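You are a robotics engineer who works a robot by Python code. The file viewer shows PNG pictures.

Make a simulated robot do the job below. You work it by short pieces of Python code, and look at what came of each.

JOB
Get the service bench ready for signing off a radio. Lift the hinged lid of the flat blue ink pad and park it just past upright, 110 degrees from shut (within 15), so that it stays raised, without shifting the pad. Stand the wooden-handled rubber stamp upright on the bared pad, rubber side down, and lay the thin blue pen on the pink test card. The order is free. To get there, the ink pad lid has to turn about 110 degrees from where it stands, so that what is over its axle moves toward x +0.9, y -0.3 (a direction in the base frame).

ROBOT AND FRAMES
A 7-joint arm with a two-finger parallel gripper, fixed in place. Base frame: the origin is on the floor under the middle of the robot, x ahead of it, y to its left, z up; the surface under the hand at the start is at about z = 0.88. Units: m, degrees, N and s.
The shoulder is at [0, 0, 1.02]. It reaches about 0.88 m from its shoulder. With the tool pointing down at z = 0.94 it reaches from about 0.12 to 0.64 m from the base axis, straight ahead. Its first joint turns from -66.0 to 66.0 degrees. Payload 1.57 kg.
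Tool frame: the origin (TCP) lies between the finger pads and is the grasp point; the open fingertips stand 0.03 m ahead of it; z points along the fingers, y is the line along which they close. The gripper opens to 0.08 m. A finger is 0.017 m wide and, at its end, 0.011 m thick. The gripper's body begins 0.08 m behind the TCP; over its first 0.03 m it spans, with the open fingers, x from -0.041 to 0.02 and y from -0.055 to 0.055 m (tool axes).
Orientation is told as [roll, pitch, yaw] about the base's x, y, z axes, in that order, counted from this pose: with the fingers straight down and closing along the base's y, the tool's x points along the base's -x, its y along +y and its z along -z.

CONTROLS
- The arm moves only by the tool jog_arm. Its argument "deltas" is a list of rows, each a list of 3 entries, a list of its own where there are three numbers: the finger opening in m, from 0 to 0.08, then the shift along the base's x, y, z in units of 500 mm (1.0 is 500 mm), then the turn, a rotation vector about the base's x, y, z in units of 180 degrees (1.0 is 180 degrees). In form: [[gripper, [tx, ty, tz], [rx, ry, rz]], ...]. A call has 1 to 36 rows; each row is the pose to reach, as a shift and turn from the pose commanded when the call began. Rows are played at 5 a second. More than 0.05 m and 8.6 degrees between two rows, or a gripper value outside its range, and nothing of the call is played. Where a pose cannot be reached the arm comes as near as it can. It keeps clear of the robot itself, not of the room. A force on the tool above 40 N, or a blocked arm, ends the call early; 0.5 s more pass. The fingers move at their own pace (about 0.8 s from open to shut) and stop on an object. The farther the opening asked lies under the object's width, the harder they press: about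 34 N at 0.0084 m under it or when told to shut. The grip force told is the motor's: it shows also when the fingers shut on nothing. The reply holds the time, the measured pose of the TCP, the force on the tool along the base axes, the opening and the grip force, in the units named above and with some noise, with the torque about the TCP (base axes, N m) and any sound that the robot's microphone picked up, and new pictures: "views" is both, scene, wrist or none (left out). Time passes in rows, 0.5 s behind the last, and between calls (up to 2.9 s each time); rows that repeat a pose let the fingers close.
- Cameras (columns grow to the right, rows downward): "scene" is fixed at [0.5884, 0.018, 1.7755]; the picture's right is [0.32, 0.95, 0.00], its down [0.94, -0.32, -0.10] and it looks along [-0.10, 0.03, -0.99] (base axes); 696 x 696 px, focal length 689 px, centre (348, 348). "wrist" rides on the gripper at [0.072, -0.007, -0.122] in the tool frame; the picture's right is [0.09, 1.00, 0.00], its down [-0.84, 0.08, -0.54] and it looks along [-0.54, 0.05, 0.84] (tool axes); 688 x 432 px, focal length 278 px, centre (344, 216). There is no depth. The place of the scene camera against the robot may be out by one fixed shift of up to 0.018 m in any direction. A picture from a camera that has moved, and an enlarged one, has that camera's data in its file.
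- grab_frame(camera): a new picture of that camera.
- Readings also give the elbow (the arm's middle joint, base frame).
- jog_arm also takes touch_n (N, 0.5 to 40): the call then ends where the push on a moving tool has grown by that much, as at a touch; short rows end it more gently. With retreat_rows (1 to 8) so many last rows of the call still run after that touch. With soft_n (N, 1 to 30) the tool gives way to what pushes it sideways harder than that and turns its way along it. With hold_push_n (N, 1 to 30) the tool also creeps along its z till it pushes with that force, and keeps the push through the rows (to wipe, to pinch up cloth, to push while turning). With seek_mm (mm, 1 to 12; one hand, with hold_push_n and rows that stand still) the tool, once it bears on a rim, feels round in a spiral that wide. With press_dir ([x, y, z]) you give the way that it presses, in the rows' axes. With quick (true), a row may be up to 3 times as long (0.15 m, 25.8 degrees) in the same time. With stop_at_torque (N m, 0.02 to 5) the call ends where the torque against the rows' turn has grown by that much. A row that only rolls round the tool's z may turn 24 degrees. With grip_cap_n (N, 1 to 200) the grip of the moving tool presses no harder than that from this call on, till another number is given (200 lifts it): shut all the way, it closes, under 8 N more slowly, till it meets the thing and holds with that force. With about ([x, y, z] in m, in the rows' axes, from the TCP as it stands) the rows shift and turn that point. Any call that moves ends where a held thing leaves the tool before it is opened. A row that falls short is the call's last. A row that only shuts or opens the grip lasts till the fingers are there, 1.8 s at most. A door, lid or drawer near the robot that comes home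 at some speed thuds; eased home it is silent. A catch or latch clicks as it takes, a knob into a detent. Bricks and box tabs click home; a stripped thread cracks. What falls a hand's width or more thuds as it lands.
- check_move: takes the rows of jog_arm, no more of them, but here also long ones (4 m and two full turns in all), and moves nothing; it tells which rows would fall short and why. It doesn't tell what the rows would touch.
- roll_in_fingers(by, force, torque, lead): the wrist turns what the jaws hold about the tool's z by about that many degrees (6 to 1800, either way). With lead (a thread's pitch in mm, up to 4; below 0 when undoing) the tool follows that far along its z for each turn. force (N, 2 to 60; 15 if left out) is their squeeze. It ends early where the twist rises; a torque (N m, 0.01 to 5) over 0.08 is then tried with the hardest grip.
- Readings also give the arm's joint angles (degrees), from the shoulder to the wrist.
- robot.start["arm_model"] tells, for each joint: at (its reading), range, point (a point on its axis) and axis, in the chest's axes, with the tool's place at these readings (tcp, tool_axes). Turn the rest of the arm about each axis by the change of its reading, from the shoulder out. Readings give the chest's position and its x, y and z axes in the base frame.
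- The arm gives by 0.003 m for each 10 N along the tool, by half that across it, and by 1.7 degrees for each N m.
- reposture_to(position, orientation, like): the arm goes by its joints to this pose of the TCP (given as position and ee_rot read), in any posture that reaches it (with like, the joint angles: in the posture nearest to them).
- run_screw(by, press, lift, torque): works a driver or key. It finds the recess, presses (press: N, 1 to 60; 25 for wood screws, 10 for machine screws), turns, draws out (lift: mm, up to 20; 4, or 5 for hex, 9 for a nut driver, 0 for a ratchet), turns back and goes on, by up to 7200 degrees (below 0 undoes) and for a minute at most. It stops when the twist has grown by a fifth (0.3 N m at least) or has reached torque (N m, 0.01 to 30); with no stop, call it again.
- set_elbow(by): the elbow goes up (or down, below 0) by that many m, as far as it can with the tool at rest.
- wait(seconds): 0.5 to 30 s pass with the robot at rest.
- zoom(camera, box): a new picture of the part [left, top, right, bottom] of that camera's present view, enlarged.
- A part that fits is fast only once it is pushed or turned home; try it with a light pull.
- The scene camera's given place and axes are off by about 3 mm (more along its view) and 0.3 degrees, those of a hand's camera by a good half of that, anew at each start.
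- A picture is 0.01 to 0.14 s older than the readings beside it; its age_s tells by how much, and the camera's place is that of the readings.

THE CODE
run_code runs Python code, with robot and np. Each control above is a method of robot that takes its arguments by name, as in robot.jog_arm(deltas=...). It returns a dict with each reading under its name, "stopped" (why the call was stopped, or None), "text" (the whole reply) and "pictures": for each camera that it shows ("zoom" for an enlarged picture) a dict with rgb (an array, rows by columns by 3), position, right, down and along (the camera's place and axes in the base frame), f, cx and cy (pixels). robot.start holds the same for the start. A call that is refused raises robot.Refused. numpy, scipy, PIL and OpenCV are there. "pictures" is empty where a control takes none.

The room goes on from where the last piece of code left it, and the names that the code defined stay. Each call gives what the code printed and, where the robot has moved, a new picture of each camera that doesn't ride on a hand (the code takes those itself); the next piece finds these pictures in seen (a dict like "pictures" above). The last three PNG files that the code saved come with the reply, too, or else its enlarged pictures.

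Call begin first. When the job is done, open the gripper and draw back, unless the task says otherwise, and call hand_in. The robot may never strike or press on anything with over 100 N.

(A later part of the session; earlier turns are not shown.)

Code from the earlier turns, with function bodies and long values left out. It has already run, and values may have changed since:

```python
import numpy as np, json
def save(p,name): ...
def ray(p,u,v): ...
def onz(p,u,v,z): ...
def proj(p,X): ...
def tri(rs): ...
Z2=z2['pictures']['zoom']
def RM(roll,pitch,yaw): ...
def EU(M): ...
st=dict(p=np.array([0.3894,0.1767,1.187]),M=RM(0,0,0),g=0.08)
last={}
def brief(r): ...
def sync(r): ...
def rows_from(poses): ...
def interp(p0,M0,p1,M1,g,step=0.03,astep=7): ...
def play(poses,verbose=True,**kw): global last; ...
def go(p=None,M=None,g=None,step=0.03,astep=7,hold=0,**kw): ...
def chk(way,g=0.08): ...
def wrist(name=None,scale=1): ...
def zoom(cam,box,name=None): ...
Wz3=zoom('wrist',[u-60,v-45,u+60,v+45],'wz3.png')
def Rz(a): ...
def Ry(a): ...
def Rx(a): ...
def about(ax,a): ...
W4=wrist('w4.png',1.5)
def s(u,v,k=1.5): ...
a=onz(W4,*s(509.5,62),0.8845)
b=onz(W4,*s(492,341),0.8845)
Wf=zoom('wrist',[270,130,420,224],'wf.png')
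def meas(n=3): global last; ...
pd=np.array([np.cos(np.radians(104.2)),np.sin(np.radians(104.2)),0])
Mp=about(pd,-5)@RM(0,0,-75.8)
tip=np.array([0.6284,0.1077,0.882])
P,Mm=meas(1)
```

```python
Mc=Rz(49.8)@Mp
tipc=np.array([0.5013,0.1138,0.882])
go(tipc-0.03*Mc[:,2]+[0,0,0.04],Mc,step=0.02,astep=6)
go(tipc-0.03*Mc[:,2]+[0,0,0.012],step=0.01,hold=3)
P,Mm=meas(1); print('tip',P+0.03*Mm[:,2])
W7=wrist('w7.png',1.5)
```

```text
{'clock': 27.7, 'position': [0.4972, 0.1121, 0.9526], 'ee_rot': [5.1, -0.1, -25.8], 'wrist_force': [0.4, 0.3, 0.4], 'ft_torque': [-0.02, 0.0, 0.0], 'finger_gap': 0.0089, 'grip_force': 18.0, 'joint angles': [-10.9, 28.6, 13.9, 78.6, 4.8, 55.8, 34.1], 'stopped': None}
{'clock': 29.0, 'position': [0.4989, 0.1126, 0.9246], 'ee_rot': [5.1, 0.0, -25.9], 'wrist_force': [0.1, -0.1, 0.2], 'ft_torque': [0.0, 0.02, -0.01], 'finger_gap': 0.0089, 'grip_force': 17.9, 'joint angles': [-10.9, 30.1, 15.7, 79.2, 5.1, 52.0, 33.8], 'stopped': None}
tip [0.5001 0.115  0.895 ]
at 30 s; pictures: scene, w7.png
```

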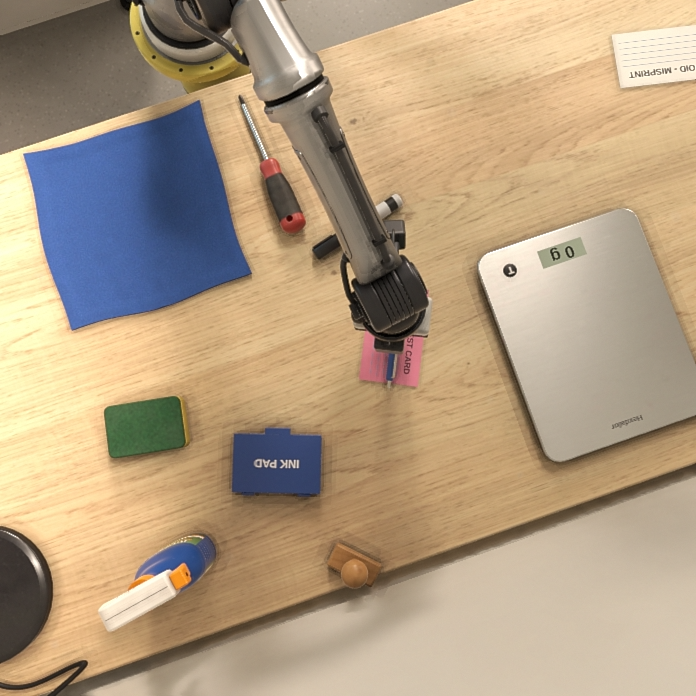

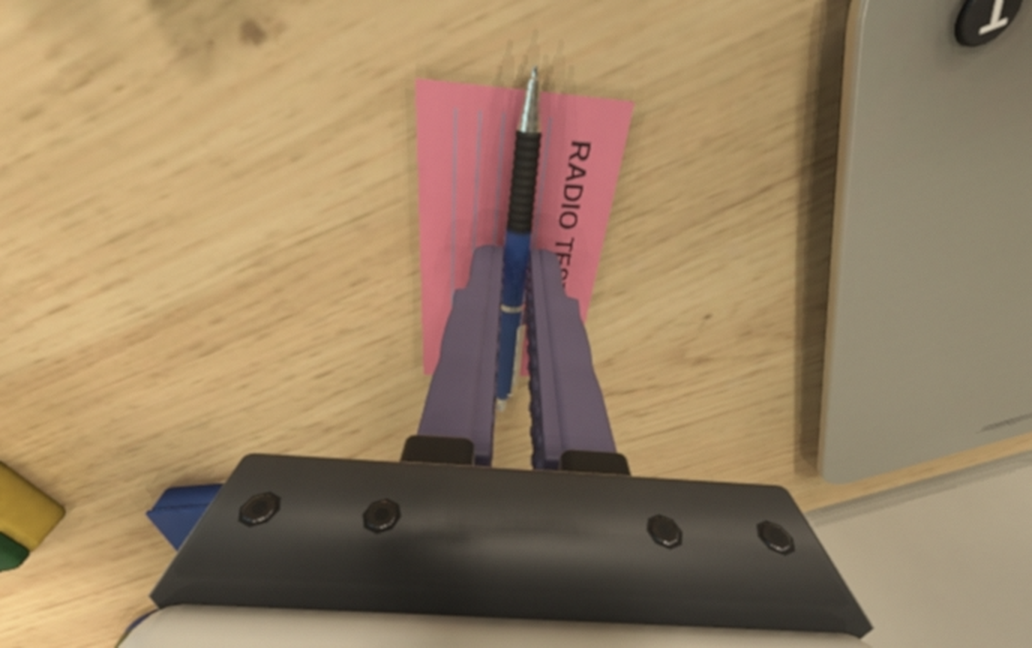

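```python
c1=onz(W7,*s(416,79),0.88);c2=onz(W7,*s(633,101),0.88); print(c1,c2)
cc=(c1+c2+np.array([0.5762,0.118,0.88])+np.array([0.5421,0.0506,0.88]))/4; print(cc)
Mc=Rz(49.8-28)@Mp
tipc=np.array([cc[0],cc[1],0.882])
go(tipc-0.03*Mc[:,2]+[0,0,0.010],Mc,astep=5,hold=2)
r=go(tipc-0.03*Mc[:,2]+[0,0,-0.003],step=0.001,touch_n=2.5)
P,Mm=meas(1); print('tip',P+0.03*Mm[:,2]); brief(last)
W8=wrist('w8.png',1.5)
```

```text
[0.4278 0.1074 0.88  ] [0.4614 0.1762 0.88  ]
[0.5019 0.1131 0.88  ]
{'clock': 31.2, 'position': [0.4999, 0.1117, 0.9229], 'ee_rot': [4.9, 0.1, -54.0], 'wrist_force': [0.5, 0.7, 0.1], 'ft_torque': [-0.02, -0.01, 0.01], 'finger_gap': 0.0089, 'grip_force': 17.9, 'joint angles': [-11.7, 29.2, 16.3, 80.5, 2.8, 49.5, 63.9], 'stopped': None}
STOPPED: clock: 33.9
position: [0.5007, 0.1118, 0.9133]
ee_rot: [4.9, 0.1, -53.8]
wrist_force: [-0.1, -0.6, -1.1]
ft_torque: [0.0, 0.03, 0.0]
finger_gap: 0.0089
grip_force: 17.3
joint angles: [-11.8, 29.8, 16.9, 80.5, 2.8, 48.4, 63.8]
elbow: [0.2429, 0.0505, 1.2856]
joints allow a turn about the tool's z of: [100.0, -230.0]
chest position: [-0.0006, -0.0001, 1.0199]
chest axes: [[1.0, 0.0, 0.0], [0.0, 1.0, 0.0], [0.0, 0.0, 1.0]]
stopped in row 11: the force on the tool changed by as much as was asked; the commanded pose now lies on the row's line, as far along as the tool got
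{'clock': 33.9, 'position': [0.5007, 0.1118, 0.9133], 'ee_rot': [4.9, 0.1, -53.8], 'wrist_force': [-0.1, -0.6, -1.1], 'ft_torque': [0.0, 0.03, 0.0], 'finger_gap': 0.0089, 'grip_force': 17.3, 'joint angles': [-11.8, 29.8, 16.9, 80.5, 2.8, 48.4, 63.8], 'stopped': "stopped in row 11: the force on the tool changed by as much as was asked; the commanded pose now lies on the row's line, as far along as the tool got"}
tip [0.5027 0.1134 0.8834]
{'clock': 34.5, 'position': [0.5007, 0.1118, 0.9133], 'ee_rot': [4.9, 0.1, -53.8], 'wrist_force': [-0.1, -0.4, -0.3], 'ft_torque': [0.03, 0.04, -0.04], 'finger_gap': 0.0089, 'grip_force': 18.2, 'joint angles': [-11.8, 29.8, 16.9, 80.5, 2.8, 48.4, 63.9], 'stopped': None}
at 34 s; pictures: scene, w8.png
```

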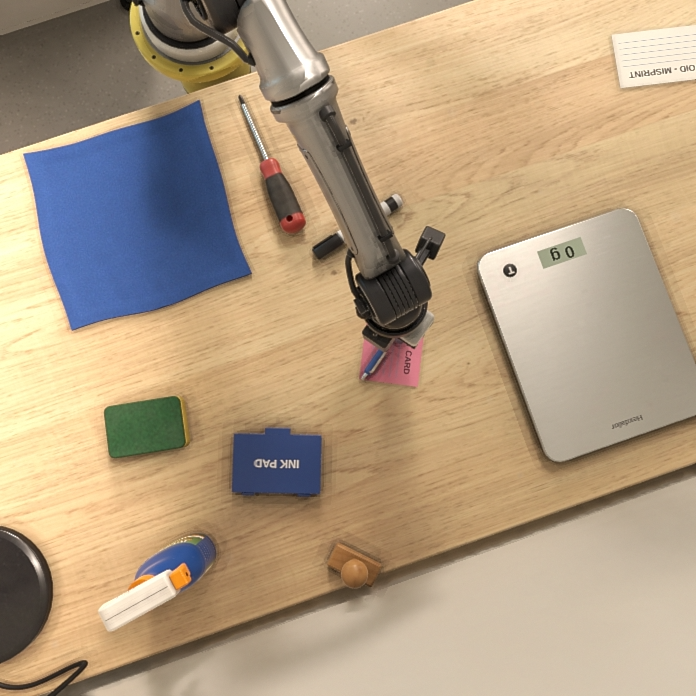

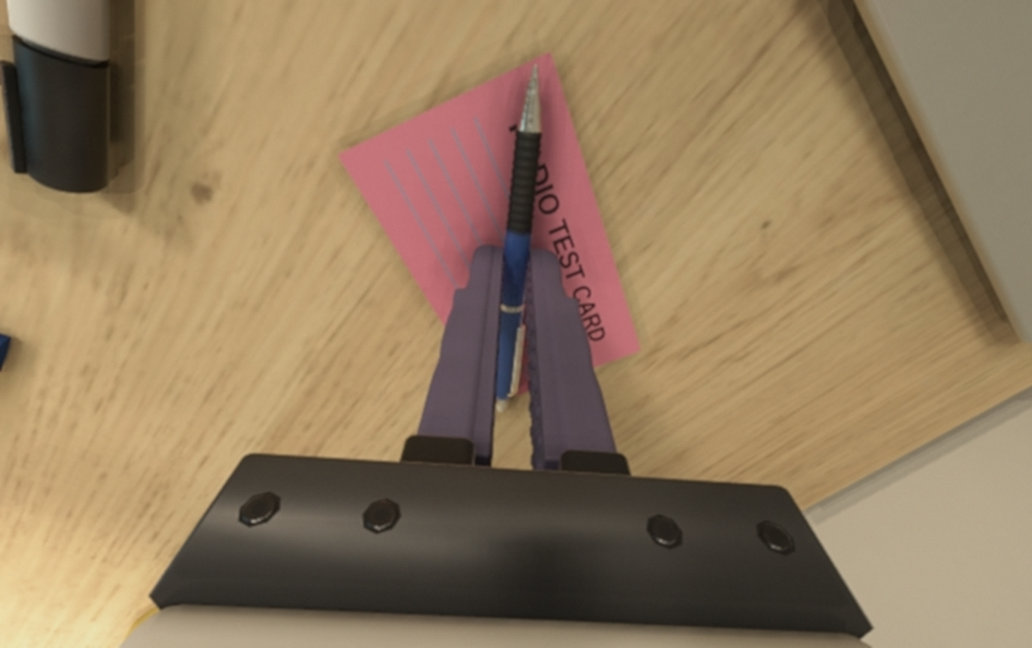

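```python
r=go(st['p']+[0,0,-0.003],step=0.001,touch_n=4,hold=2)
P,Mm=meas(1); print('tip',P+0.03*Mm[:,2]); brief(last)
```

```text
STOPPED: clock: 35.7
position: [0.4995, 0.1119, 0.9138]
ee_rot: [4.9, 0.1, -53.8]
wrist_force: [0.0, 1.1, -0.9]
ft_torque: [0.0, -0.01, -0.01]
finger_gap: 0.0089
grip_force: 17.4
joint angles: [-11.7, 29.7, 17.0, 80.6, 2.9, 48.3, 63.8]
elbow: [0.2421, 0.0529, 1.29]
joints allow a turn about the tool's z of: [100.0, -230.0]
chest position: [-0.0006, -0.0001, 1.0199]
chest axes: [[1.0, 0.0, 0.0], [0.0, 1.0, 0.0], [0.0, 0.0, 1.0]]
stopped in row 4: the force on the tool changed by as much as was asked; the commanded pose now lies on the row's line, as far along as the tool got
{'clock': 35.7, 'position': [0.4995, 0.1119, 0.9138], 'ee_rot': [4.9, 0.1, -53.8], 'wrist_force': [0.0, 1.1, -0.9], 'ft_torque': [0.0, -0.01, -0.01], 'finger_gap': 0.0089, 'grip_force': 17.4, 'joint angles': [-11.7, 29.7, 17.0, 80.6, 2.9, 48.3, 63.8], 'stopped': "stopped in row 4: the force on the tool changed by as much as was asked; the commanded pose now lies on the row's line, as far along as the tool got"}
tip [0.5016 0.1136 0.8839]
{'clock': 36.2, 'position': [0.4996, 0.112, 0.9138], 'ee_rot': [4.9, 0.1, -53.8], 'wrist_force': [-0.9, 0.3, -0.5], 'ft_torque': [0.0, -0.01, -0.01], 'finger_gap': 0.0089, 'grip_force': 17.7, 'joint angles': [-11.7, 29.6, 17.0, 80.6, 2.8, 48.3, 63.8], 'stopped': None}
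at 36 s; pictures: scene
```

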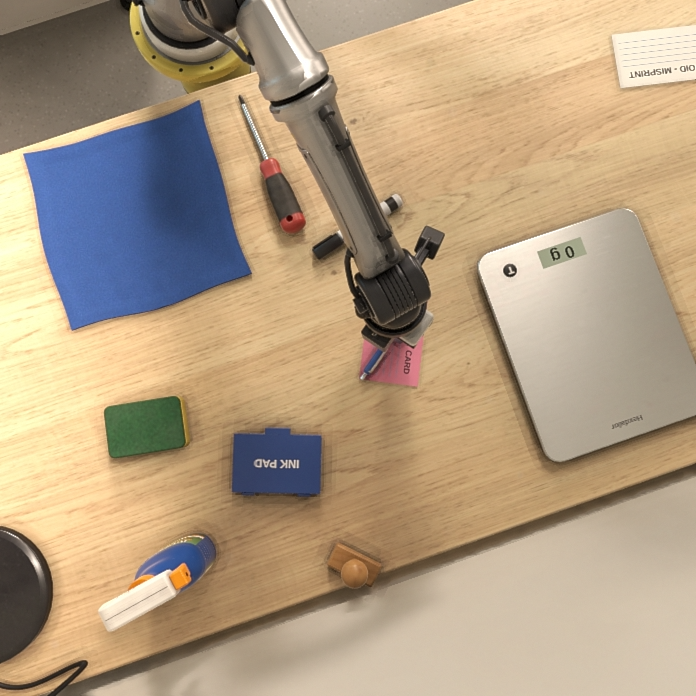

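```python
r=go(st['p']+[0,0,-0.0012],hold=3)
r=go(g=0.018,hold=4)
r=go(st['p']+[0,0,0.02],step=0.005)
r=go(st['p']+[0,0,0.07],step=0.02,g=0.05,grip_cap_n=200)
W9=wrist('w9.png',1.5)
Ms=RM(0,-40,-3)
chk([((0.60,0.0,1.03),RM(0,-25,-3)),((0.68,-0.027,1.0),Ms),((0.755,-0.03,0.955),Ms)])
```

```text
{'clock': 37.1, 'position': [0.4997, 0.1119, 0.9138], 'ee_rot': [4.9, 0.1, -53.8], 'wrist_force': [0.0, -0.2, 3.1], 'ft_torque': [0.02, 0.02, 0.0], 'finger_gap': 0.0089, 'grip_force': 17.4, 'joint angles': [-11.7, 29.7, 17.0, 80.6, 2.9, 48.2, 63.7], 'stopped': None}
{'clock': 38.5, 'position': [0.4993, 0.112, 0.9137], 'ee_rot': [5.0, 0.1, -53.8], 'wrist_force': [0.4, 0.3, 3.1], 'ft_torque': [0.0, -0.02, 0.01], 'finger_gap': 0.0177, 'grip_force': 0.0, 'joint angles': [-11.7, 29.7, 17.0, 80.6, 2.9, 48.2, 63.7], 'stopped': None}
{'clock': 39.7, 'position': [0.5, 0.1126, 0.934], 'ee_rot': [4.9, 0.1, -53.8], 'wrist_force': [0.3, -0.4, 0.7], 'ft_torque': [0.0, -0.01, 0.0], 'finger_gap': 0.0176, 'grip_force': 0.0, 'joint angles': [-11.7, 28.7, 15.8, 79.9, 2.8, 51.1, 64.0], 'stopped': None}
{'clock': 41.0, 'position': [0.4991, 0.11, 1.0032], 'ee_rot': [5.0, 0.1, -53.8], 'wrist_force': [0.4, 0.2, -0.2], 'ft_torque': [0.01, 0.01, 0.01], 'finger_gap': 0.0498, 'grip_force': 0.0, 'joint angles': [-11.5, 26.2, 11.3, 76.4, 2.5, 61.6, 64.3], 'stopped': None}
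every row is in reach
at 41 s; pictures: scene, w9.png
```

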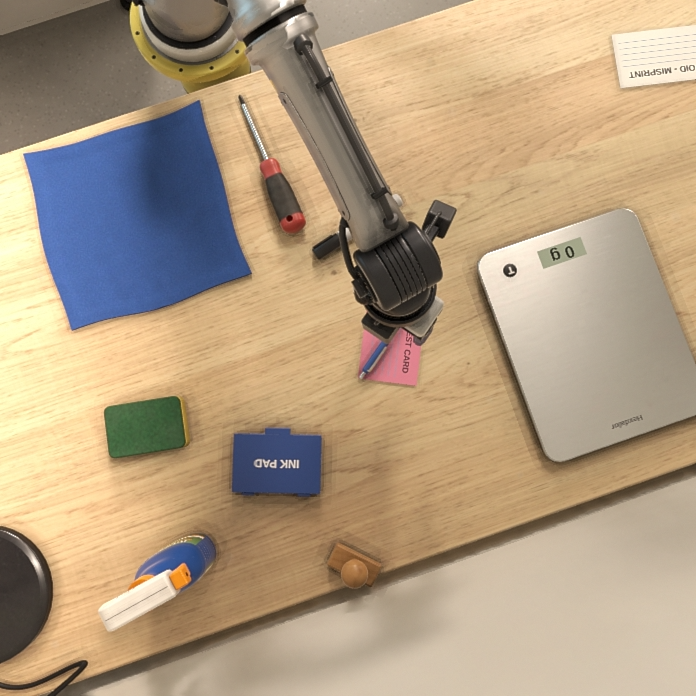

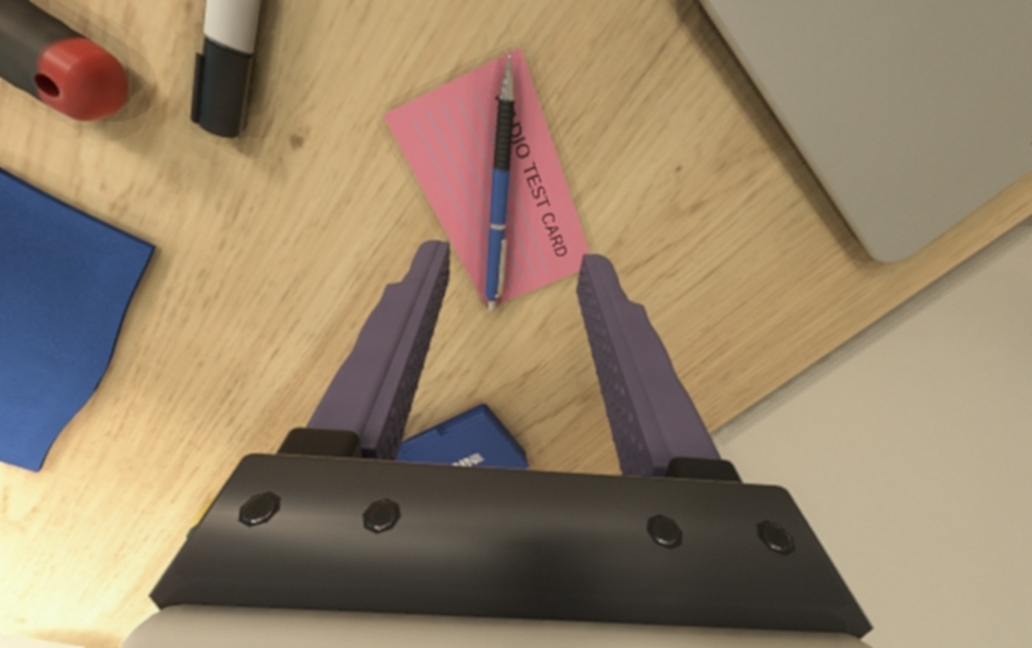

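```python
go((0.60,0.0,1.03),RM(0,-25,-3),g=0.06)
go((0.69,-0.027,1.02),RM(0,-30,-3),hold=3); meas(1)
WA=wrist(); u,v=proj(WA,(0.76,-0.03,0.92)); WAz=zoom('wrist',[u-80,v-50,u+80,v+50],'wa.png')
go((0.69,-0.027,0.965),Ms,step=0.02,hold=3); meas(1)
WB=wrist('wb0.png',1.5); u,v=proj(WB,(0.76,-0.03,0.92)); WBz=zoom('wrist',[u-96,v-60,u+96,v+60],'wb.png')
```

```text
{'clock': 42.9, 'position': [0.5999, -0.0008, 1.0294], 'ee_rot': [0.2, -24.9, -2.9], 'wrist_force': [0.7, 0.1, 0.1], 'ft_torque': [0.02, -0.02, 0.0], 'finger_gap': 0.06, 'grip_force': 0.1, 'joint angles': [-0.4, 28.0, 11.4, 71.7, -1.8, 44.1, 4.3], 'stopped': None}
{'clock': 44.4, 'position': [0.689, -0.0275, 1.021], 'ee_rot': [0.4, -30.1, -3.1], 'wrist_force': [-0.7, 0.2, 0.5], 'ft_torque': [-0.01, 0.01, 0.0], 'finger_gap': 0.06, 'grip_force': 0.2, 'joint angles': [2.3, 44.1, 6.1, 52.7, 0.1, 47.0, 0.5], 'stopped': None}
{'clock': 46.2, 'position': [0.6907, -0.0253, 0.9656], 'ee_rot': [0.4, -40.1, -2.9], 'wrist_force': [-0.6, 1.0, -1.1], 'ft_torque': [-0.02, -0.01, 0.0], 'finger_gap': 0.06, 'grip_force': 0.0, 'joint angles': [2.0, 38.3, 15.6, 65.1, -0.6, 21.0, 1.3], 'stopped': None}
at 47 s; pictures: scene, wa.png, wb0.png, wb.png
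```

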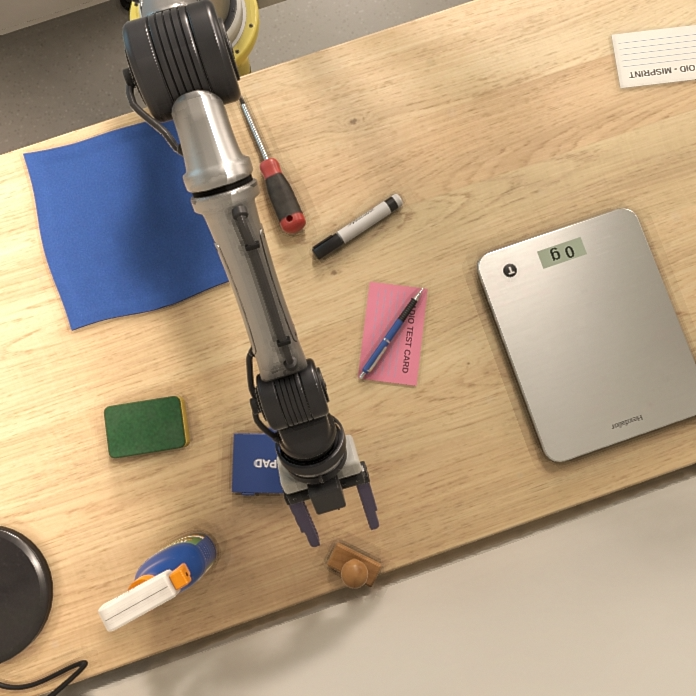

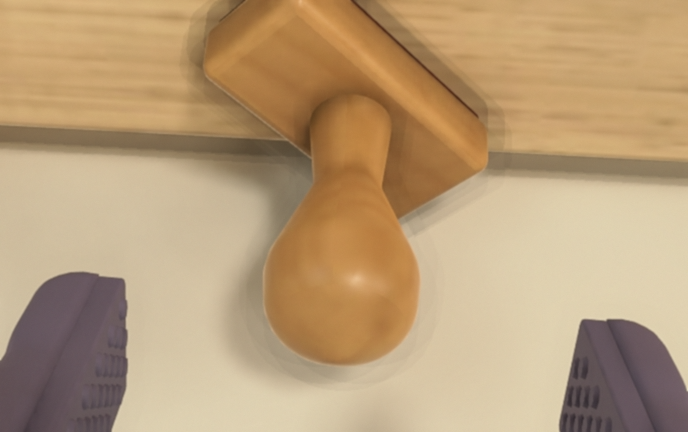

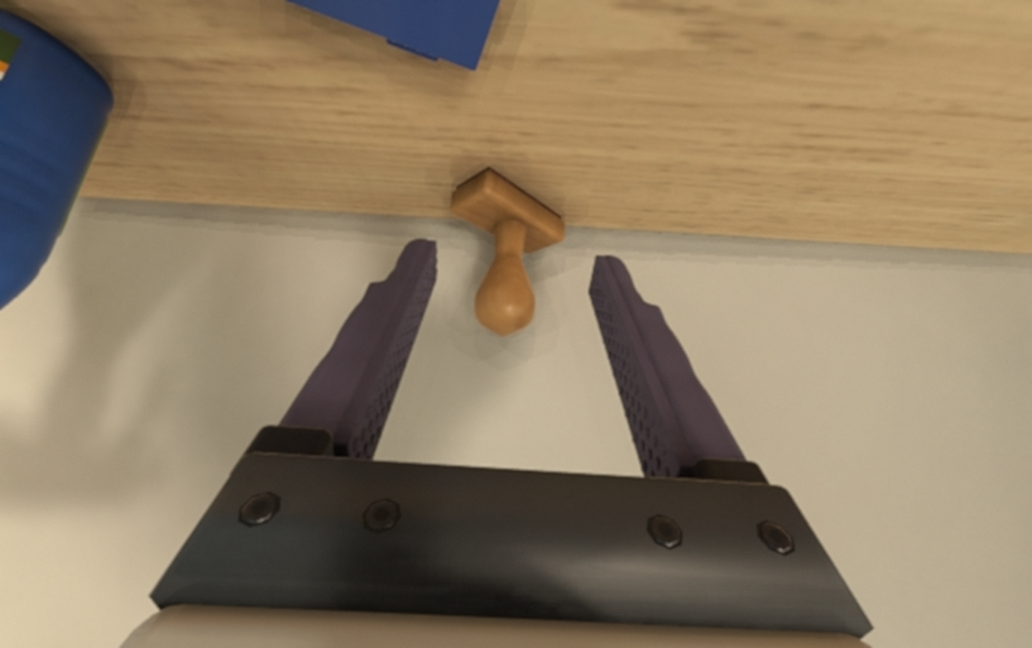

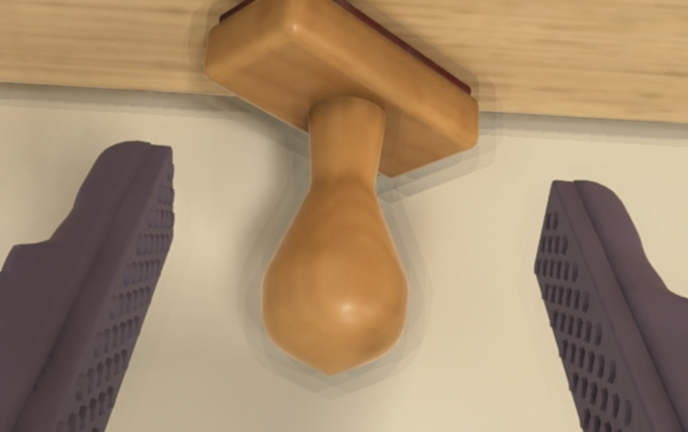

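```python
def shifted(p,d=(-0.001,0.004,0)):
    q=dict(p); q['position']=np.array(p['position'])+np.array(d); return q
K,e=tri([ray(WAz,341,287),ray(WBz,335,297),ray(Wz3,370,290)]); print('knob wrist',K,e)
K2,e=tri([ray(WAz,341,287),ray(WBz,335,297),ray(shifted(Z2),345,405)]); print('knob all',K2,e)
print('diam',155/WAz['f']*((K2-WAz['position'])@WAz['along']),146/WBz['f']*((K2-WBz['position'])@WBz['along']),170/Z2['f']*((K2-Z2['position'])@Z2['along']))
def on_axis(p,u,v,xy):
    o,d=ray(p,u,v); t=((np.array(xy)-o[:2])@d[:2])/(d[:2]@d[:2]); return o+t*d
for n,uv in dict(top=(333,375),wide=(335,297),neck=(343,186),neckbase=(347,120)).items(): print(n,on_axis(WBz,*uv,K2[:2]))
print('neck d',66/WBz['f']*((K2-WBz['position'])@WBz['along']))
for n,(a,b,c) in dict(d=((206,70),(207,74),(175,350)),b=((486,163),(477,143),(512,352))).items():
    print(n,tri([ray(WAz,*a),ray(WBz,*b),ray(shifted(Z2),*c)]))
print('table edge',onz(WB,*s(100,198),0.879),onz(WB,*s(1000,252),0.879))
```

```text
knob wrist [ 0.7588 -0.0295  0.9395] [0.0007865019378898687, 0.0013235587167685062, 0.002089074530284191]
knob all [ 0.7609 -0.0302  0.9383] [0.0005780083012412825, 0.0008096404034339525, 0.0007454736443076348]
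diam 0.03152255718586635 0.0317917559619303 0.03173824297819387
top [ 0.7609 -0.0302  0.9564]
wide [ 0.7609 -0.0309  0.9388]
neck [ 0.7609 -0.0307  0.9121]
neckbase [ 0.7609 -0.0308  0.8953]
neck d 0.014371615708817809
d (array([ 0.7495, -0.0613,  0.8919]), [0.0007467930427962625, 0.0008926650089468838, 0.0007417136818716173])
b (array([0.7716, 0.0013, 0.8926]), [0.0006719979665138905, 0.0008976649928184966, 0.0007965073170216945])
table edge [ 0.7805 -0.2796  0.879 ] [0.7808 0.2688 0.879 ]
at 47 s; pictures: none, as the robot has not moved
```

```python
K=np.array([0.7605,-0.0303,0.9385])
Ms=RM(0,-37,-3); zt=Ms[:,2]
Pg=K-0.016*zt
chk([(Pg-0.04*zt,Ms),(Pg,Ms),(Pg+[-0.005,0,0.025],Ms)],g=0.06)
go(Pg-0.04*zt,Ms,step=0.015)
r=go(Pg,step=0.006,touch_n=5,hold=2)
P,Mm=meas(1); print(P-Pg, Mm.T@(K-P))
WC=wrist('wc.png',1.5)
ZC=zoom('scene',[300,510,410,620],'zc.png')
```

```text
every row is in reach
{'clock': 47.7, 'position': [0.7272, -0.028, 0.9845], 'ee_rot': [0.2, -37.0, -2.7], 'wrist_force': [-0.3, -0.2, 0.1], 'ft_torque': [0.0, 0.0, 0.0], 'finger_gap': 0.06, 'grip_force': 0.0, 'joint angles': [2.1, 48.4, 8.1, 50.9, -0.4, 35.5, 0.9], 'stopped': None}
{'clock': 49.9, 'position': [0.7499, -0.029, 0.9513], 'ee_rot': [0.3, -37.1, -2.9], 'wrist_force': [0.1, 0.6, 0.5], 'ft_torque': [-0.03, 0.01, -0.01], 'finger_gap': 0.06, 'grip_force': 0.0, 'joint angles': [2.2, 56.1, 6.5, 44.0, -0.4, 36.3, 0.8], 'stopped': None}
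[-0.0011  0.0008  0.    ] [-0.0009 -0.0008  0.0167]
at 50 s; pictures: scene, wc.png, zc.png
```

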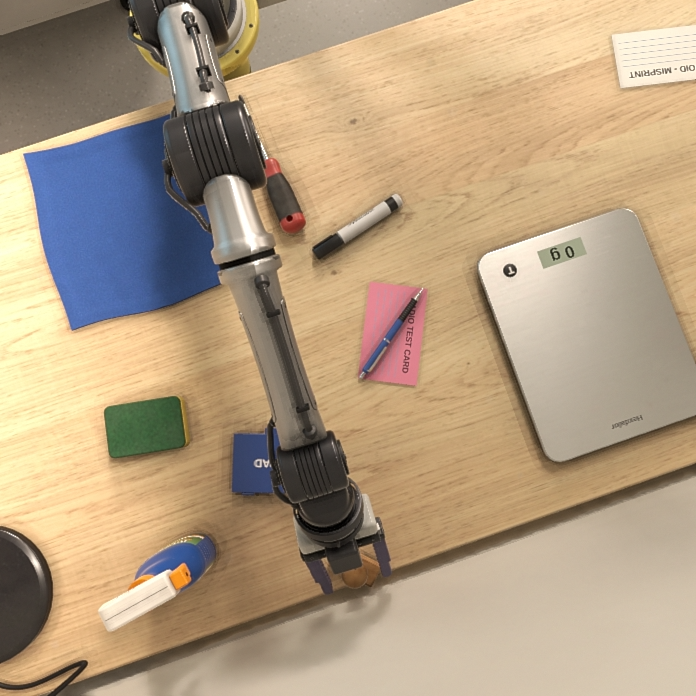

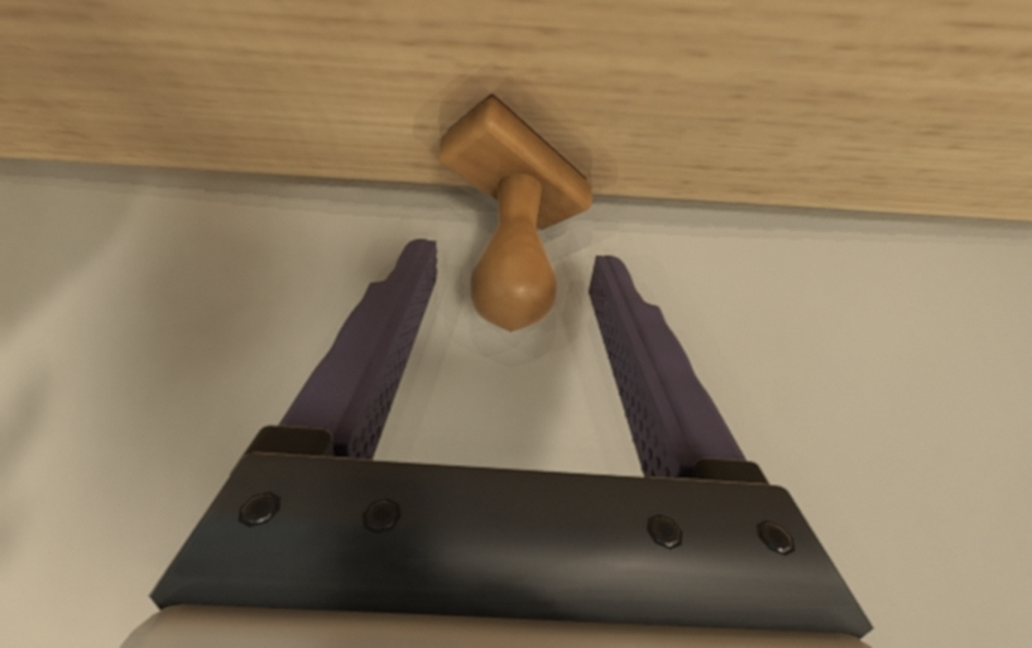

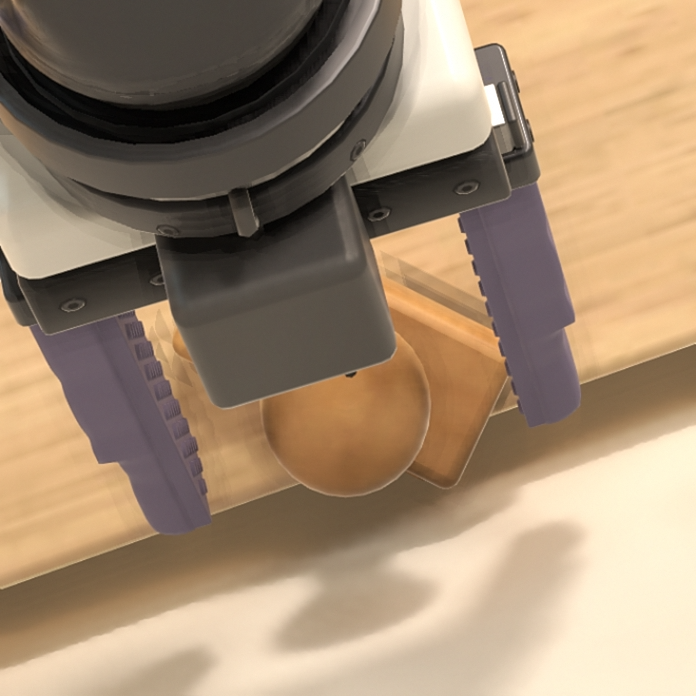

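```python
r=go(g=0.040,hold=2)
r=go(g=0.0,grip_cap_n=18,hold=5)
P,Mm=meas(1); brief(last); stamp_grasp=(P.copy(),Mm.copy())
r=go(st['p']+[-0.003,0,0.012],step=0.004)
r=go(st['p']+[-0.025,0.005,0.02],step=0.008,hold=2)
WD=wrist('wd.png',1.5)
```

```text
{'clock': 51.4, 'position': [0.7502, -0.0308, 0.952], 'ee_rot': [0.3, -37.1, -2.9], 'wrist_force': [-0.7, 0.6, -1.0], 'ft_torque': [0.02, -0.02, 0.0], 'finger_gap': 0.0399, 'grip_force': 0.0, 'joint angles': [2.2, 56.4, 6.3, 43.6, -0.3, 36.6, 0.8], 'stopped': None}
{'clock': 53.2, 'position': [0.7503, -0.0307, 0.9519], 'ee_rot': [0.2, -37.0, -2.9], 'wrist_force': [-0.3, -0.6, 0.4], 'ft_torque': [0.0, 0.02, -0.01], 'finger_gap': 0.0299, 'grip_force': 15.8, 'joint angles': [2.2, 56.4, 6.3, 43.6, -0.3, 36.6, 0.7], 'stopped': None}
{'clock': 53.7, 'position': [0.7503, -0.0307, 0.9519], 'ee_rot': [0.2, -37.0, -2.9], 'wrist_force': [0.2, 0.4, 0.5], 'ft_torque': [0.0, 0.02, 0.0], 'finger_gap': 0.0299, 'grip_force': 16.9, 'joint angles': [2.2, 56.4, 6.3, 43.6, -0.3, 36.6, 0.7], 'stopped': None}
{'clock': 54.8, 'position': [0.7465, -0.0303, 0.9628], 'ee_rot': [0.2, -37.1, -2.9], 'wrist_force': [0.0, -0.4, -0.5], 'ft_torque': [0.01, -0.02, 0.03], 'finger_gap': 0.0299, 'grip_force': 16.7, 'joint angles': [2.2, 54.9, 6.3, 44.5, -0.3, 37.2, 0.7], 'stopped': None}
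{'clock': 56.4, 'position': [0.7215, -0.0258, 0.982], 'ee_rot': [0.3, -37.1, -2.9], 'wrist_force': [0.5, 0.3, -0.7], 'ft_torque': [0.03, -0.01, -0.04], 'finger_gap': 0.0299, 'grip_force': 16.0, 'joint angles': [1.9, 47.1, 9.2, 52.5, -0.7, 34.2, 1.3], 'stopped': None}
at 56 s; pictures: scene, wd.png
```

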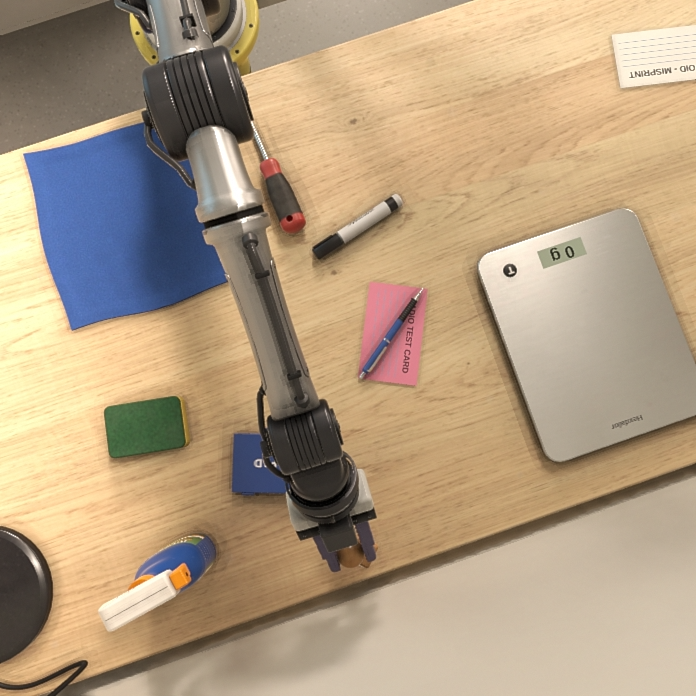

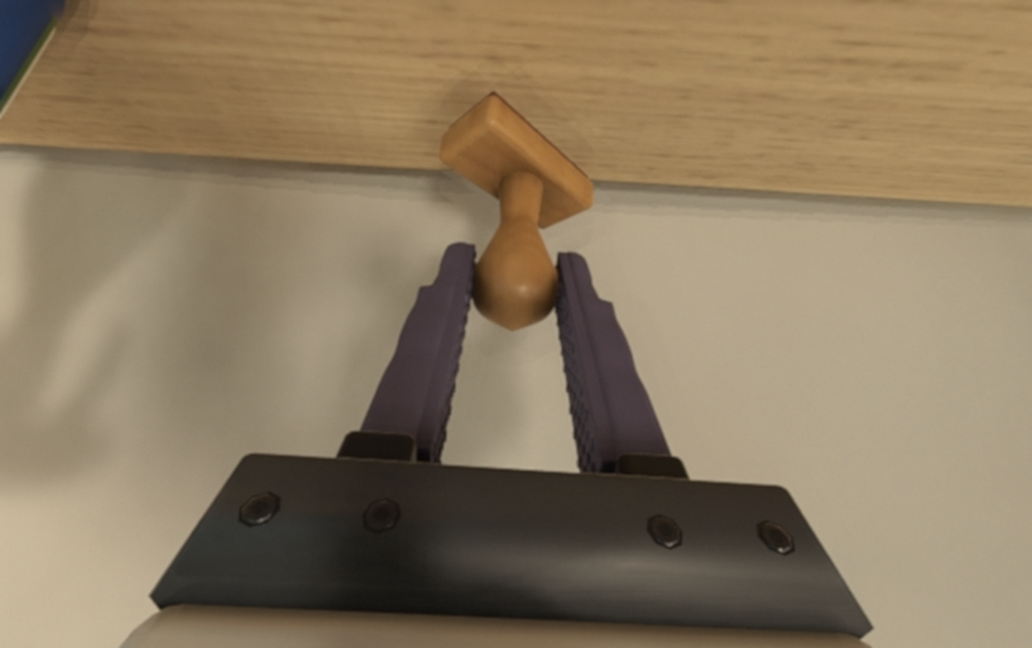

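```python
Mst=Rz(24)@Ms
Kst=np.array([0.635,0.075,0.9385])
Pst=Kst-0.016*Mst[:,2]
chk([(Pst+[0,0,0.035],Mst),(Pst,Mst)],g=0.0)
go(Pst+[0,0,0.035],Mst,step=0.015,astep=4)
go(Pst+[0,0,0.008],step=0.008,hold=2)
WE=wrist('we.png',1.5)
r=go(Pst+[0,0,-0.004],step=0.001,touch_n=3)
P,Mm=meas(1); brief(last); print(stamp_grasp[0])
```

```text
every row is in reach
{'clock': 58.7, 'position': [0.6267, 0.0724, 0.9853], 'ee_rot': [0.3, -36.9, 20.9], 'wrist_force': [-0.6, -0.5, 0.5], 'ft_torque': [-0.02, -0.03, 0.01], 'finger_gap': 0.0299, 'grip_force': 16.9, 'joint angles': [-2.8, 26.8, 21.0, 73.4, 26.0, 25.7, -38.3], 'stopped': None}
{'clock': 60.0, 'position': [0.6245, 0.0703, 0.9588], 'ee_rot': [0.3, -36.9, 20.8], 'wrist_force': [0.2, -0.2, -1.5], 'ft_torque': [0.05, 0.0, 0.03], 'finger_gap': 0.0299, 'grip_force': 16.3, 'joint angles': [-2.6, 27.2, 23.8, 73.7, 30.0, 22.5, -42.9], 'stopped': None}
STOPPED: clock: 62.8
position: [0.625, 0.0713, 0.9504]
ee_rot: [0.3, -36.9, 20.8]
wrist_force: [-0.7, -0.4, -0.2]
ft_torque: [0.02, 0.0, 0.02]
finger_gap: 0.0299
grip_force: 16.6
joint angles: [-2.7, 27.6, 24.6, 73.5, 31.1, 21.7, -43.9]
elbow: [0.2507, 0.0104, 1.2729]
joints allow a turn about the tool's z of: [220.0, -140.0]
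chest position: [-0.0006, -0.0001, 1.0199]
chest axes: [[1.0, 0.0, 0.0], [0.0, 1.0, 0.0], [0.0, 0.0, 1.0]]
stopped in row 11: the force on the tool changed by as much as was asked; the commanded pose now lies on the row's line, as far along as the tool got
{'clock': 62.8, 'position': [0.625, 0.0713, 0.9504], 'ee_rot': [0.3, -36.9, 20.8], 'wrist_force': [-0.7, -0.4, -0.2], 'ft_torque': [0.02, 0.0, 0.02], 'finger_gap': 0.0299, 'grip_force': 16.6, 'joint angles': [-2.7, 27.6, 24.6, 73.5, 31.1, 21.7, -43.9], 'stopped': "stopped in row 11: the force on the tool changed by as much as was asked; the commanded pose now lies on the row's line, as far along as the tool got"}
{'clock': 63.3, 'position': [0.625, 0.0713, 0.9504], 'ee_rot': [0.3, -36.9, 20.8], 'wrist_force': [-0.3, -0.6, 0.6], 'ft_torque': [0.01, -0.02, 0.01], 'finger_gap': 0.0299, 'grip_force': 16.4, 'joint angles': [-2.7, 27.6, 24.6, 73.5, 31.1, 21.7, -43.9], 'stopped': None}
[ 0.7503 -0.0307  0.9519]
at 63 s; pictures: scene, we.png
```

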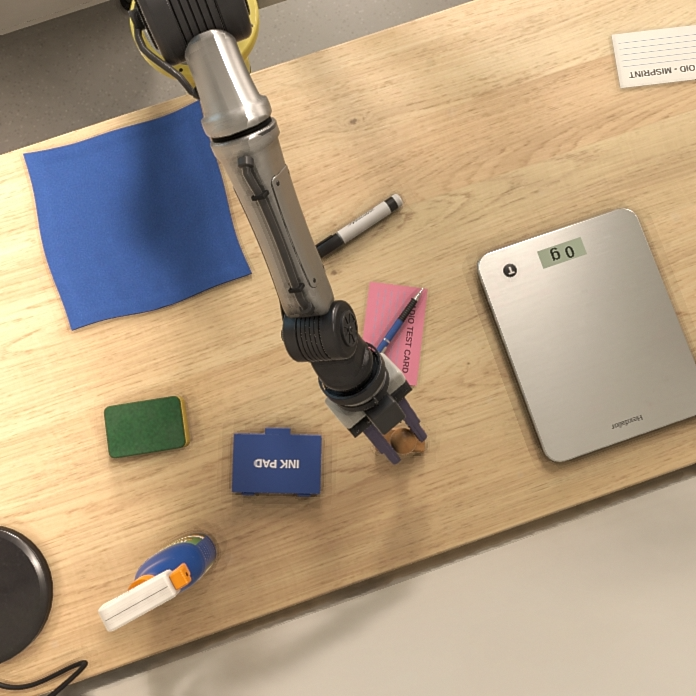

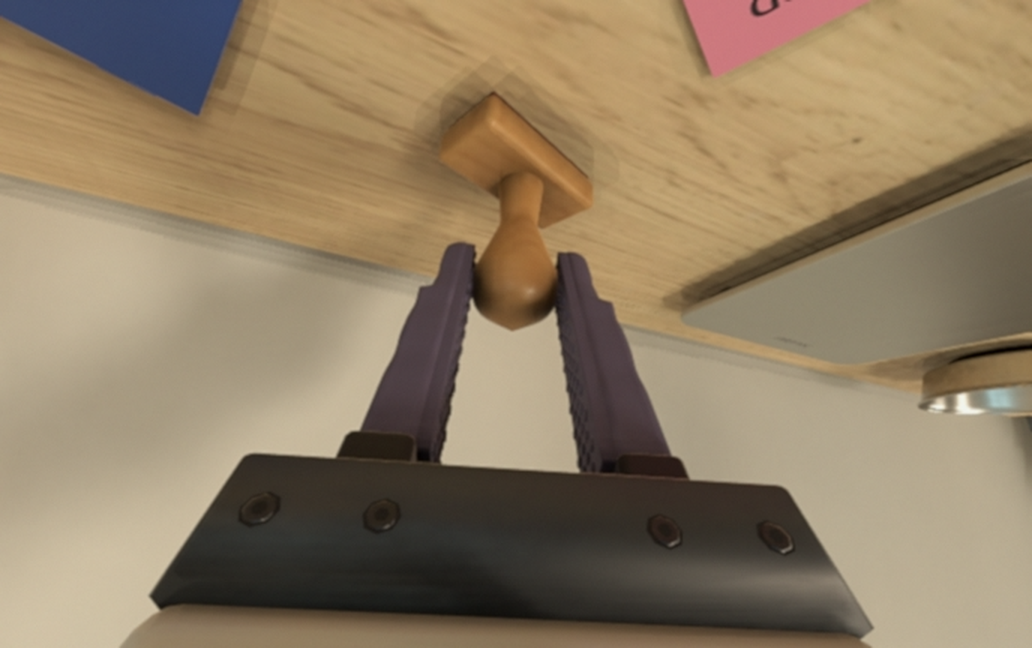

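```python
r=go(g=0.036,hold=3)
r=go(g=0.055,grip_cap_n=200,hold=2)
go(st['p']-0.04*st['M'][:,2],step=0.01)
go(st['p']+[-0.02,-0.01,0.04],step=0.02)
az=-20.0
A=np.array([np.cos(np.radians(az)),np.sin(np.radians(az)),0]); B=np.array([-A[1],A[0],0]); UP=np.array([0,0,1.])
H=np.array([0.6469,-0.0931,0.8922])
def lidpt(r,alpha,off=0.0008,lat=0,Hh=None):
    Hh=H if Hh is None else Hh
    a=np.radians(alpha); return Hh+r*(-A*np.cos(a)+UP*np.sin(a))+off*(A*np.sin(a)+UP*np.cos(a))+lat*B
def lidpose(alpha,phi,r=0.080,e=0.0025):
    M=RM(0,-phi,az); return lidpt(r,alpha)-(0.03-e)*M[:,2],M
p,M=lidpose(0,45); print(p)
go((0.55,-0.03,1.01),RM(0,-40,-10),g=0.044,astep=5)
chk([(p-0.02*M[:,2],M),(p,M)]+[lidpose(a,ph) for a,ph in((20,40),(45,33),(70,27),(90,22),(110,20),(118,20))],g=0.04)
go(p-0.02*M[:,2],M,step=0.015,astep=4,hold=3); P,Mm=meas(1); brief(last)
WF=wrist('wf0.png',1.5); u,v=proj(WF,lidpt(0.075,0)); WFz=zoom('wrist',[u-110,v-69,u+110,v+69],'wf.png')
ZF=zoom('scene',[215,385,345,515],'zf.png')
```

```text
{'clock': 64.4, 'position': [0.625, 0.0713, 0.9504], 'ee_rot': [0.3, -36.9, 20.8], 'wrist_force': [0.3, 0.7, -0.2], 'ft_torque': [-0.01, 0.0, -0.02], 'finger_gap': 0.0361, 'grip_force': 0.0, 'joint angles': [-2.7, 27.6, 24.6, 73.5, 31.1, 21.7, -43.9], 'stopped': None}
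{'clock': 65.4, 'position': [0.625, 0.0713, 0.9504], 'ee_rot': [0.3, -36.9, 20.8], 'wrist_force': [-1.1, -0.3, -0.2], 'ft_torque': [0.03, 0.03, 0.03], 'finger_gap': 0.055, 'grip_force': 0.0, 'joint angles': [-2.7, 27.6, 24.6, 73.5, 31.1, 21.7, -43.9], 'stopped': None}
{'clock': 66.7, 'position': [0.6044, 0.0632, 0.9842], 'ee_rot': [0.2, -37.1, 20.8], 'wrist_force': [0.0, 0.9, -1.0], 'ft_torque': [0.01, 0.0, -0.01], 'finger_gap': 0.055, 'grip_force': 0.0, 'joint angles': [-1.8, 22.1, 24.1, 77.4, 29.7, 23.7, -42.9], 'stopped': None}
ERR 0.004951948599056769 clock: 67.8
position: [0.5834, 0.0542, 1.027]
ee_rot: [0.2, -36.9, 20.9]
wrist_force: [0.6, -0.2, 0.0]
ft_torque: [0.0, 0.01, 0.02]
finger_gap: 0.055
grip_force: 0.1
joint angles: [-0.8, 16.8, 22.4, 80.6, 26.8, 27.7, -40.4]
elbow: [0.1927, 0.0034, 1.3247]
joints allow a turn about the tool's z of: [210.0, -130.0]
chest position: [-0.0006, -0.0001, 1.0199]
chest axes: [[1.0, 0.0, 0.0], [0.0, 1.0, 0.0], [0.0, 0.0, 1.0]]
{'clock': 67.8, 'position': [0.5834, 0.0542, 1.027], 'ee_rot': [0.2, -36.9, 20.9], 'wrist_force': [0.6, -0.2, 0.0], 'ft_torque': [0.0, 0.01, 0.02], 'finger_gap': 0.055, 'grip_force': 0.1, 'joint angles': [-0.8, 16.8, 22.4, 80.6, 26.8, 27.7, -40.4], 'stopped': None}
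[ 0.5535 -0.0591  0.9124]
{'clock': 69.7, 'position': [0.5493, -0.0311, 1.0114], 'ee_rot': [-0.1, -40.4, -9.5], 'wrist_force': [-1.4, 0.1, 0.5], 'ft_torque': [0.05, 0.0, -0.01], 'finger_gap': 0.0442, 'grip_force': 0.0, 'joint angles': [0.8, 9.0, 27.1, 91.5, -25.1, 13.7, 31.2], 'stopped': None}
every row is in reach
{'clock': 71.5, 'position': [0.541, -0.055, 0.9271], 'ee_rot': [-0.2, -45.0, -19.8], 'wrist_force': [0.7, 0.3, 0.2], 'ft_torque': [-0.02, 0.03, 0.01], 'finger_gap': 0.0442, 'grip_force': 0.1, 'joint angles': [0.0, -8.1, 74.9, 63.5, -65.5, 15.5, 78.9], 'stopped': None}
{'clock': 72.0, 'position': [0.541, -0.055, 0.9271], 'ee_rot': [-0.3, -45.0, -19.8], 'wrist_force': [-0.9, -0.8, -0.1], 'ft_torque': [0.01, -0.02, -0.01], 'finger_gap': 0.0442, 'grip_force': 0.1, 'joint angles': [0.0, -8.1, 74.8, 63.6, -65.5, 15.5, 78.9], 'stopped': None}
at 72 s; pictures: scene, wf0.png, wf.png, zf.png
```

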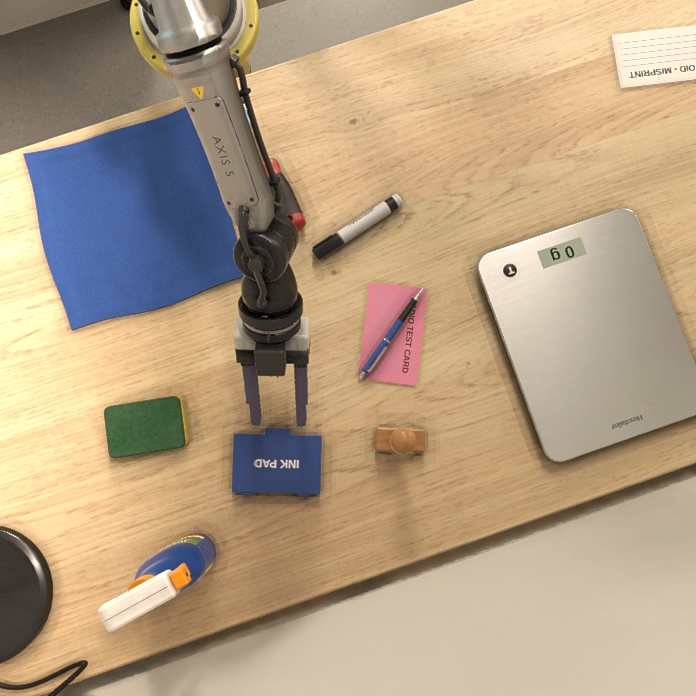

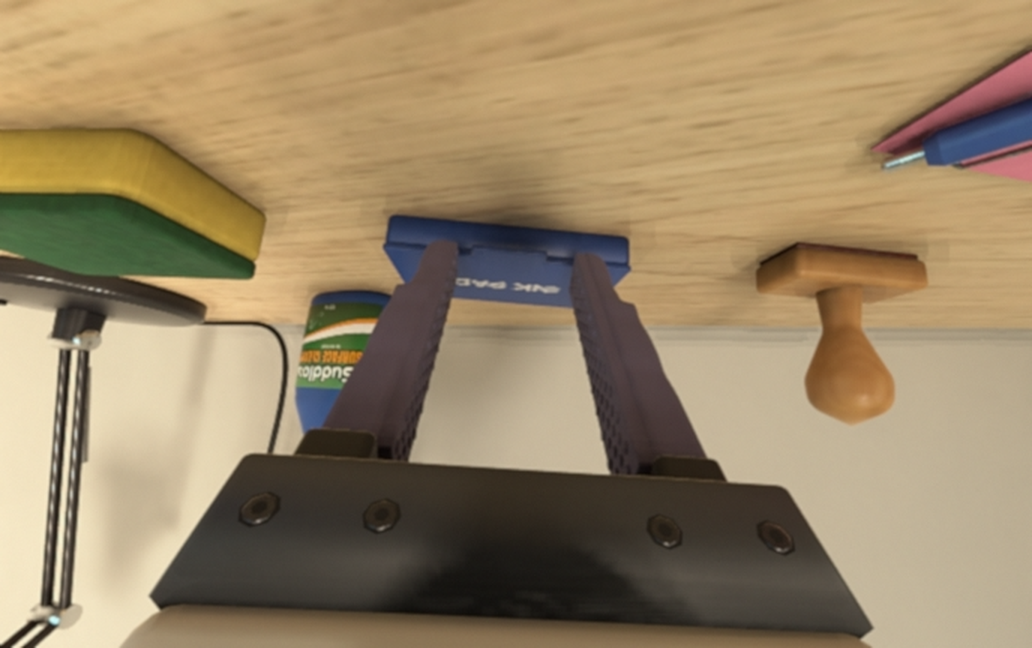

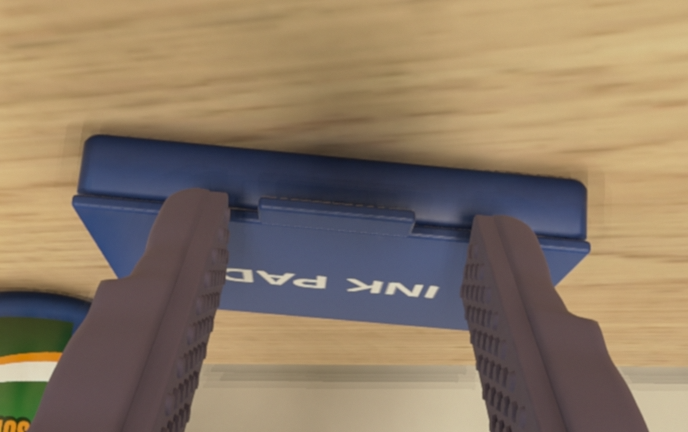

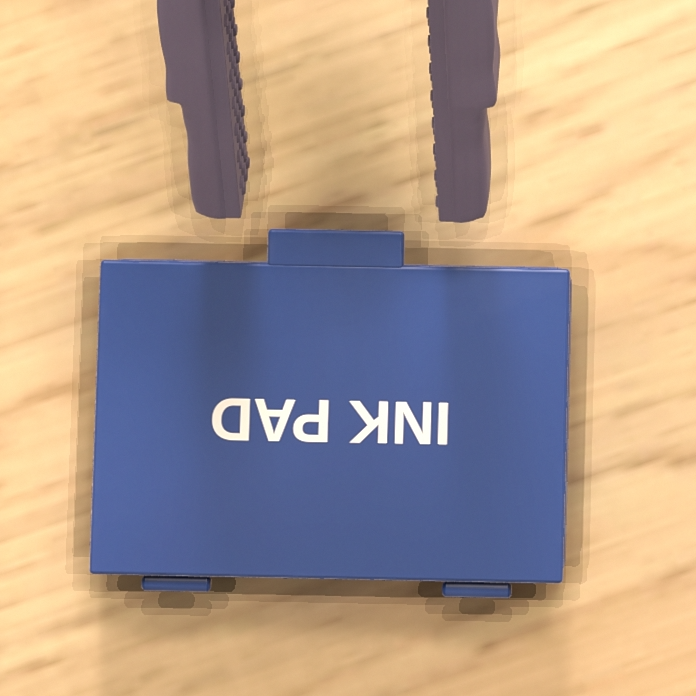

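```python
def loc(X): d=np.array(X)-H; return np.array([d@A,d@B,d[2]])*1000
g=last['finger_gap']
fL=P+Mm@np.array([-0.0085,-g/2,0.03]); fR=P+Mm@np.array([-0.0085,g/2,0.03])
oL=onz(ZF,241,218,fL[2]); oR=onz(ZF,439,221,fR[2]); print(loc(fL),loc(oL),loc(fR),loc(oR))
dS=(fL+fR-oL-oR)/2; print('scene shift',dS)
ZFs=shifted(ZF,dS)
for n,(a,b) in dict(tl=((269,229),(259,205)),tr=((403,232),(414,219)),fl=((102,261),(73,203)),fr=((570,269),(590,249))).items():
    X,e=tri([ray(ZFs,*a),ray(WFz,*b)]); print(n,loc(X),np.round(e,4))
for n,a in dict(bl=(91,573),br=(562,582),k1=(176,590),k2=(477,597)).items(): print(n,loc(onz(ZFs,*a,0.894)))
print('finger low corners predicted',proj(WFz,P+Mm@np.array([0.0085,-g/2,0.03])),proj(WFz,P+Mm@np.array([0.0085,g/2,0.03])),'up',proj(WFz,fL),proj(WFz,fR))
Xt,_=tri([ray(ZFs,269,229),ray(WFz,259,205)])
print('tab bottom',loc(on_axis(WFz,260,198,Xt[:2])))
print('base bottom',loc(onz(WFz,340,158,0.879)))
```

```text
[-85.3254 -22.5795  19.7793] [-83.7338 -25.0097  19.7793] [-85.316   21.6202  19.6157] [-83.8803  21.0343  19.6157]
scene shift [-0.0009  0.0019  0.    ]
tl [-82.5831 -18.5224   2.5201] [0.0004 0.0004]
tr [-82.5329  13.2524   2.5915] [0.0004 0.0004]
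fl [-74.2454 -57.9141   2.3337] [0.0004 0.0004]
fr [-74.5833  52.8714   2.6941] [0.0003 0.0003]
bl [ -1.5185 -58.4234   1.8   ]
br [-1.4606 52.3197  1.8   ]
k1 [  2.045  -38.3155   1.8   ]
k2 [ 2.3697 32.4337  1.8   ]
finger low corners predicted [229.0819 198.9005] [465.2089 218.9209] up [227.698  280.4159] [451.2719 298.2965]
tab bottom [-82.5468 -18.0167   0.9291]
base bottom [-74.5654  -2.2077 -13.2   ]
at 72 s; pictures: none, as the robot has not moved
```

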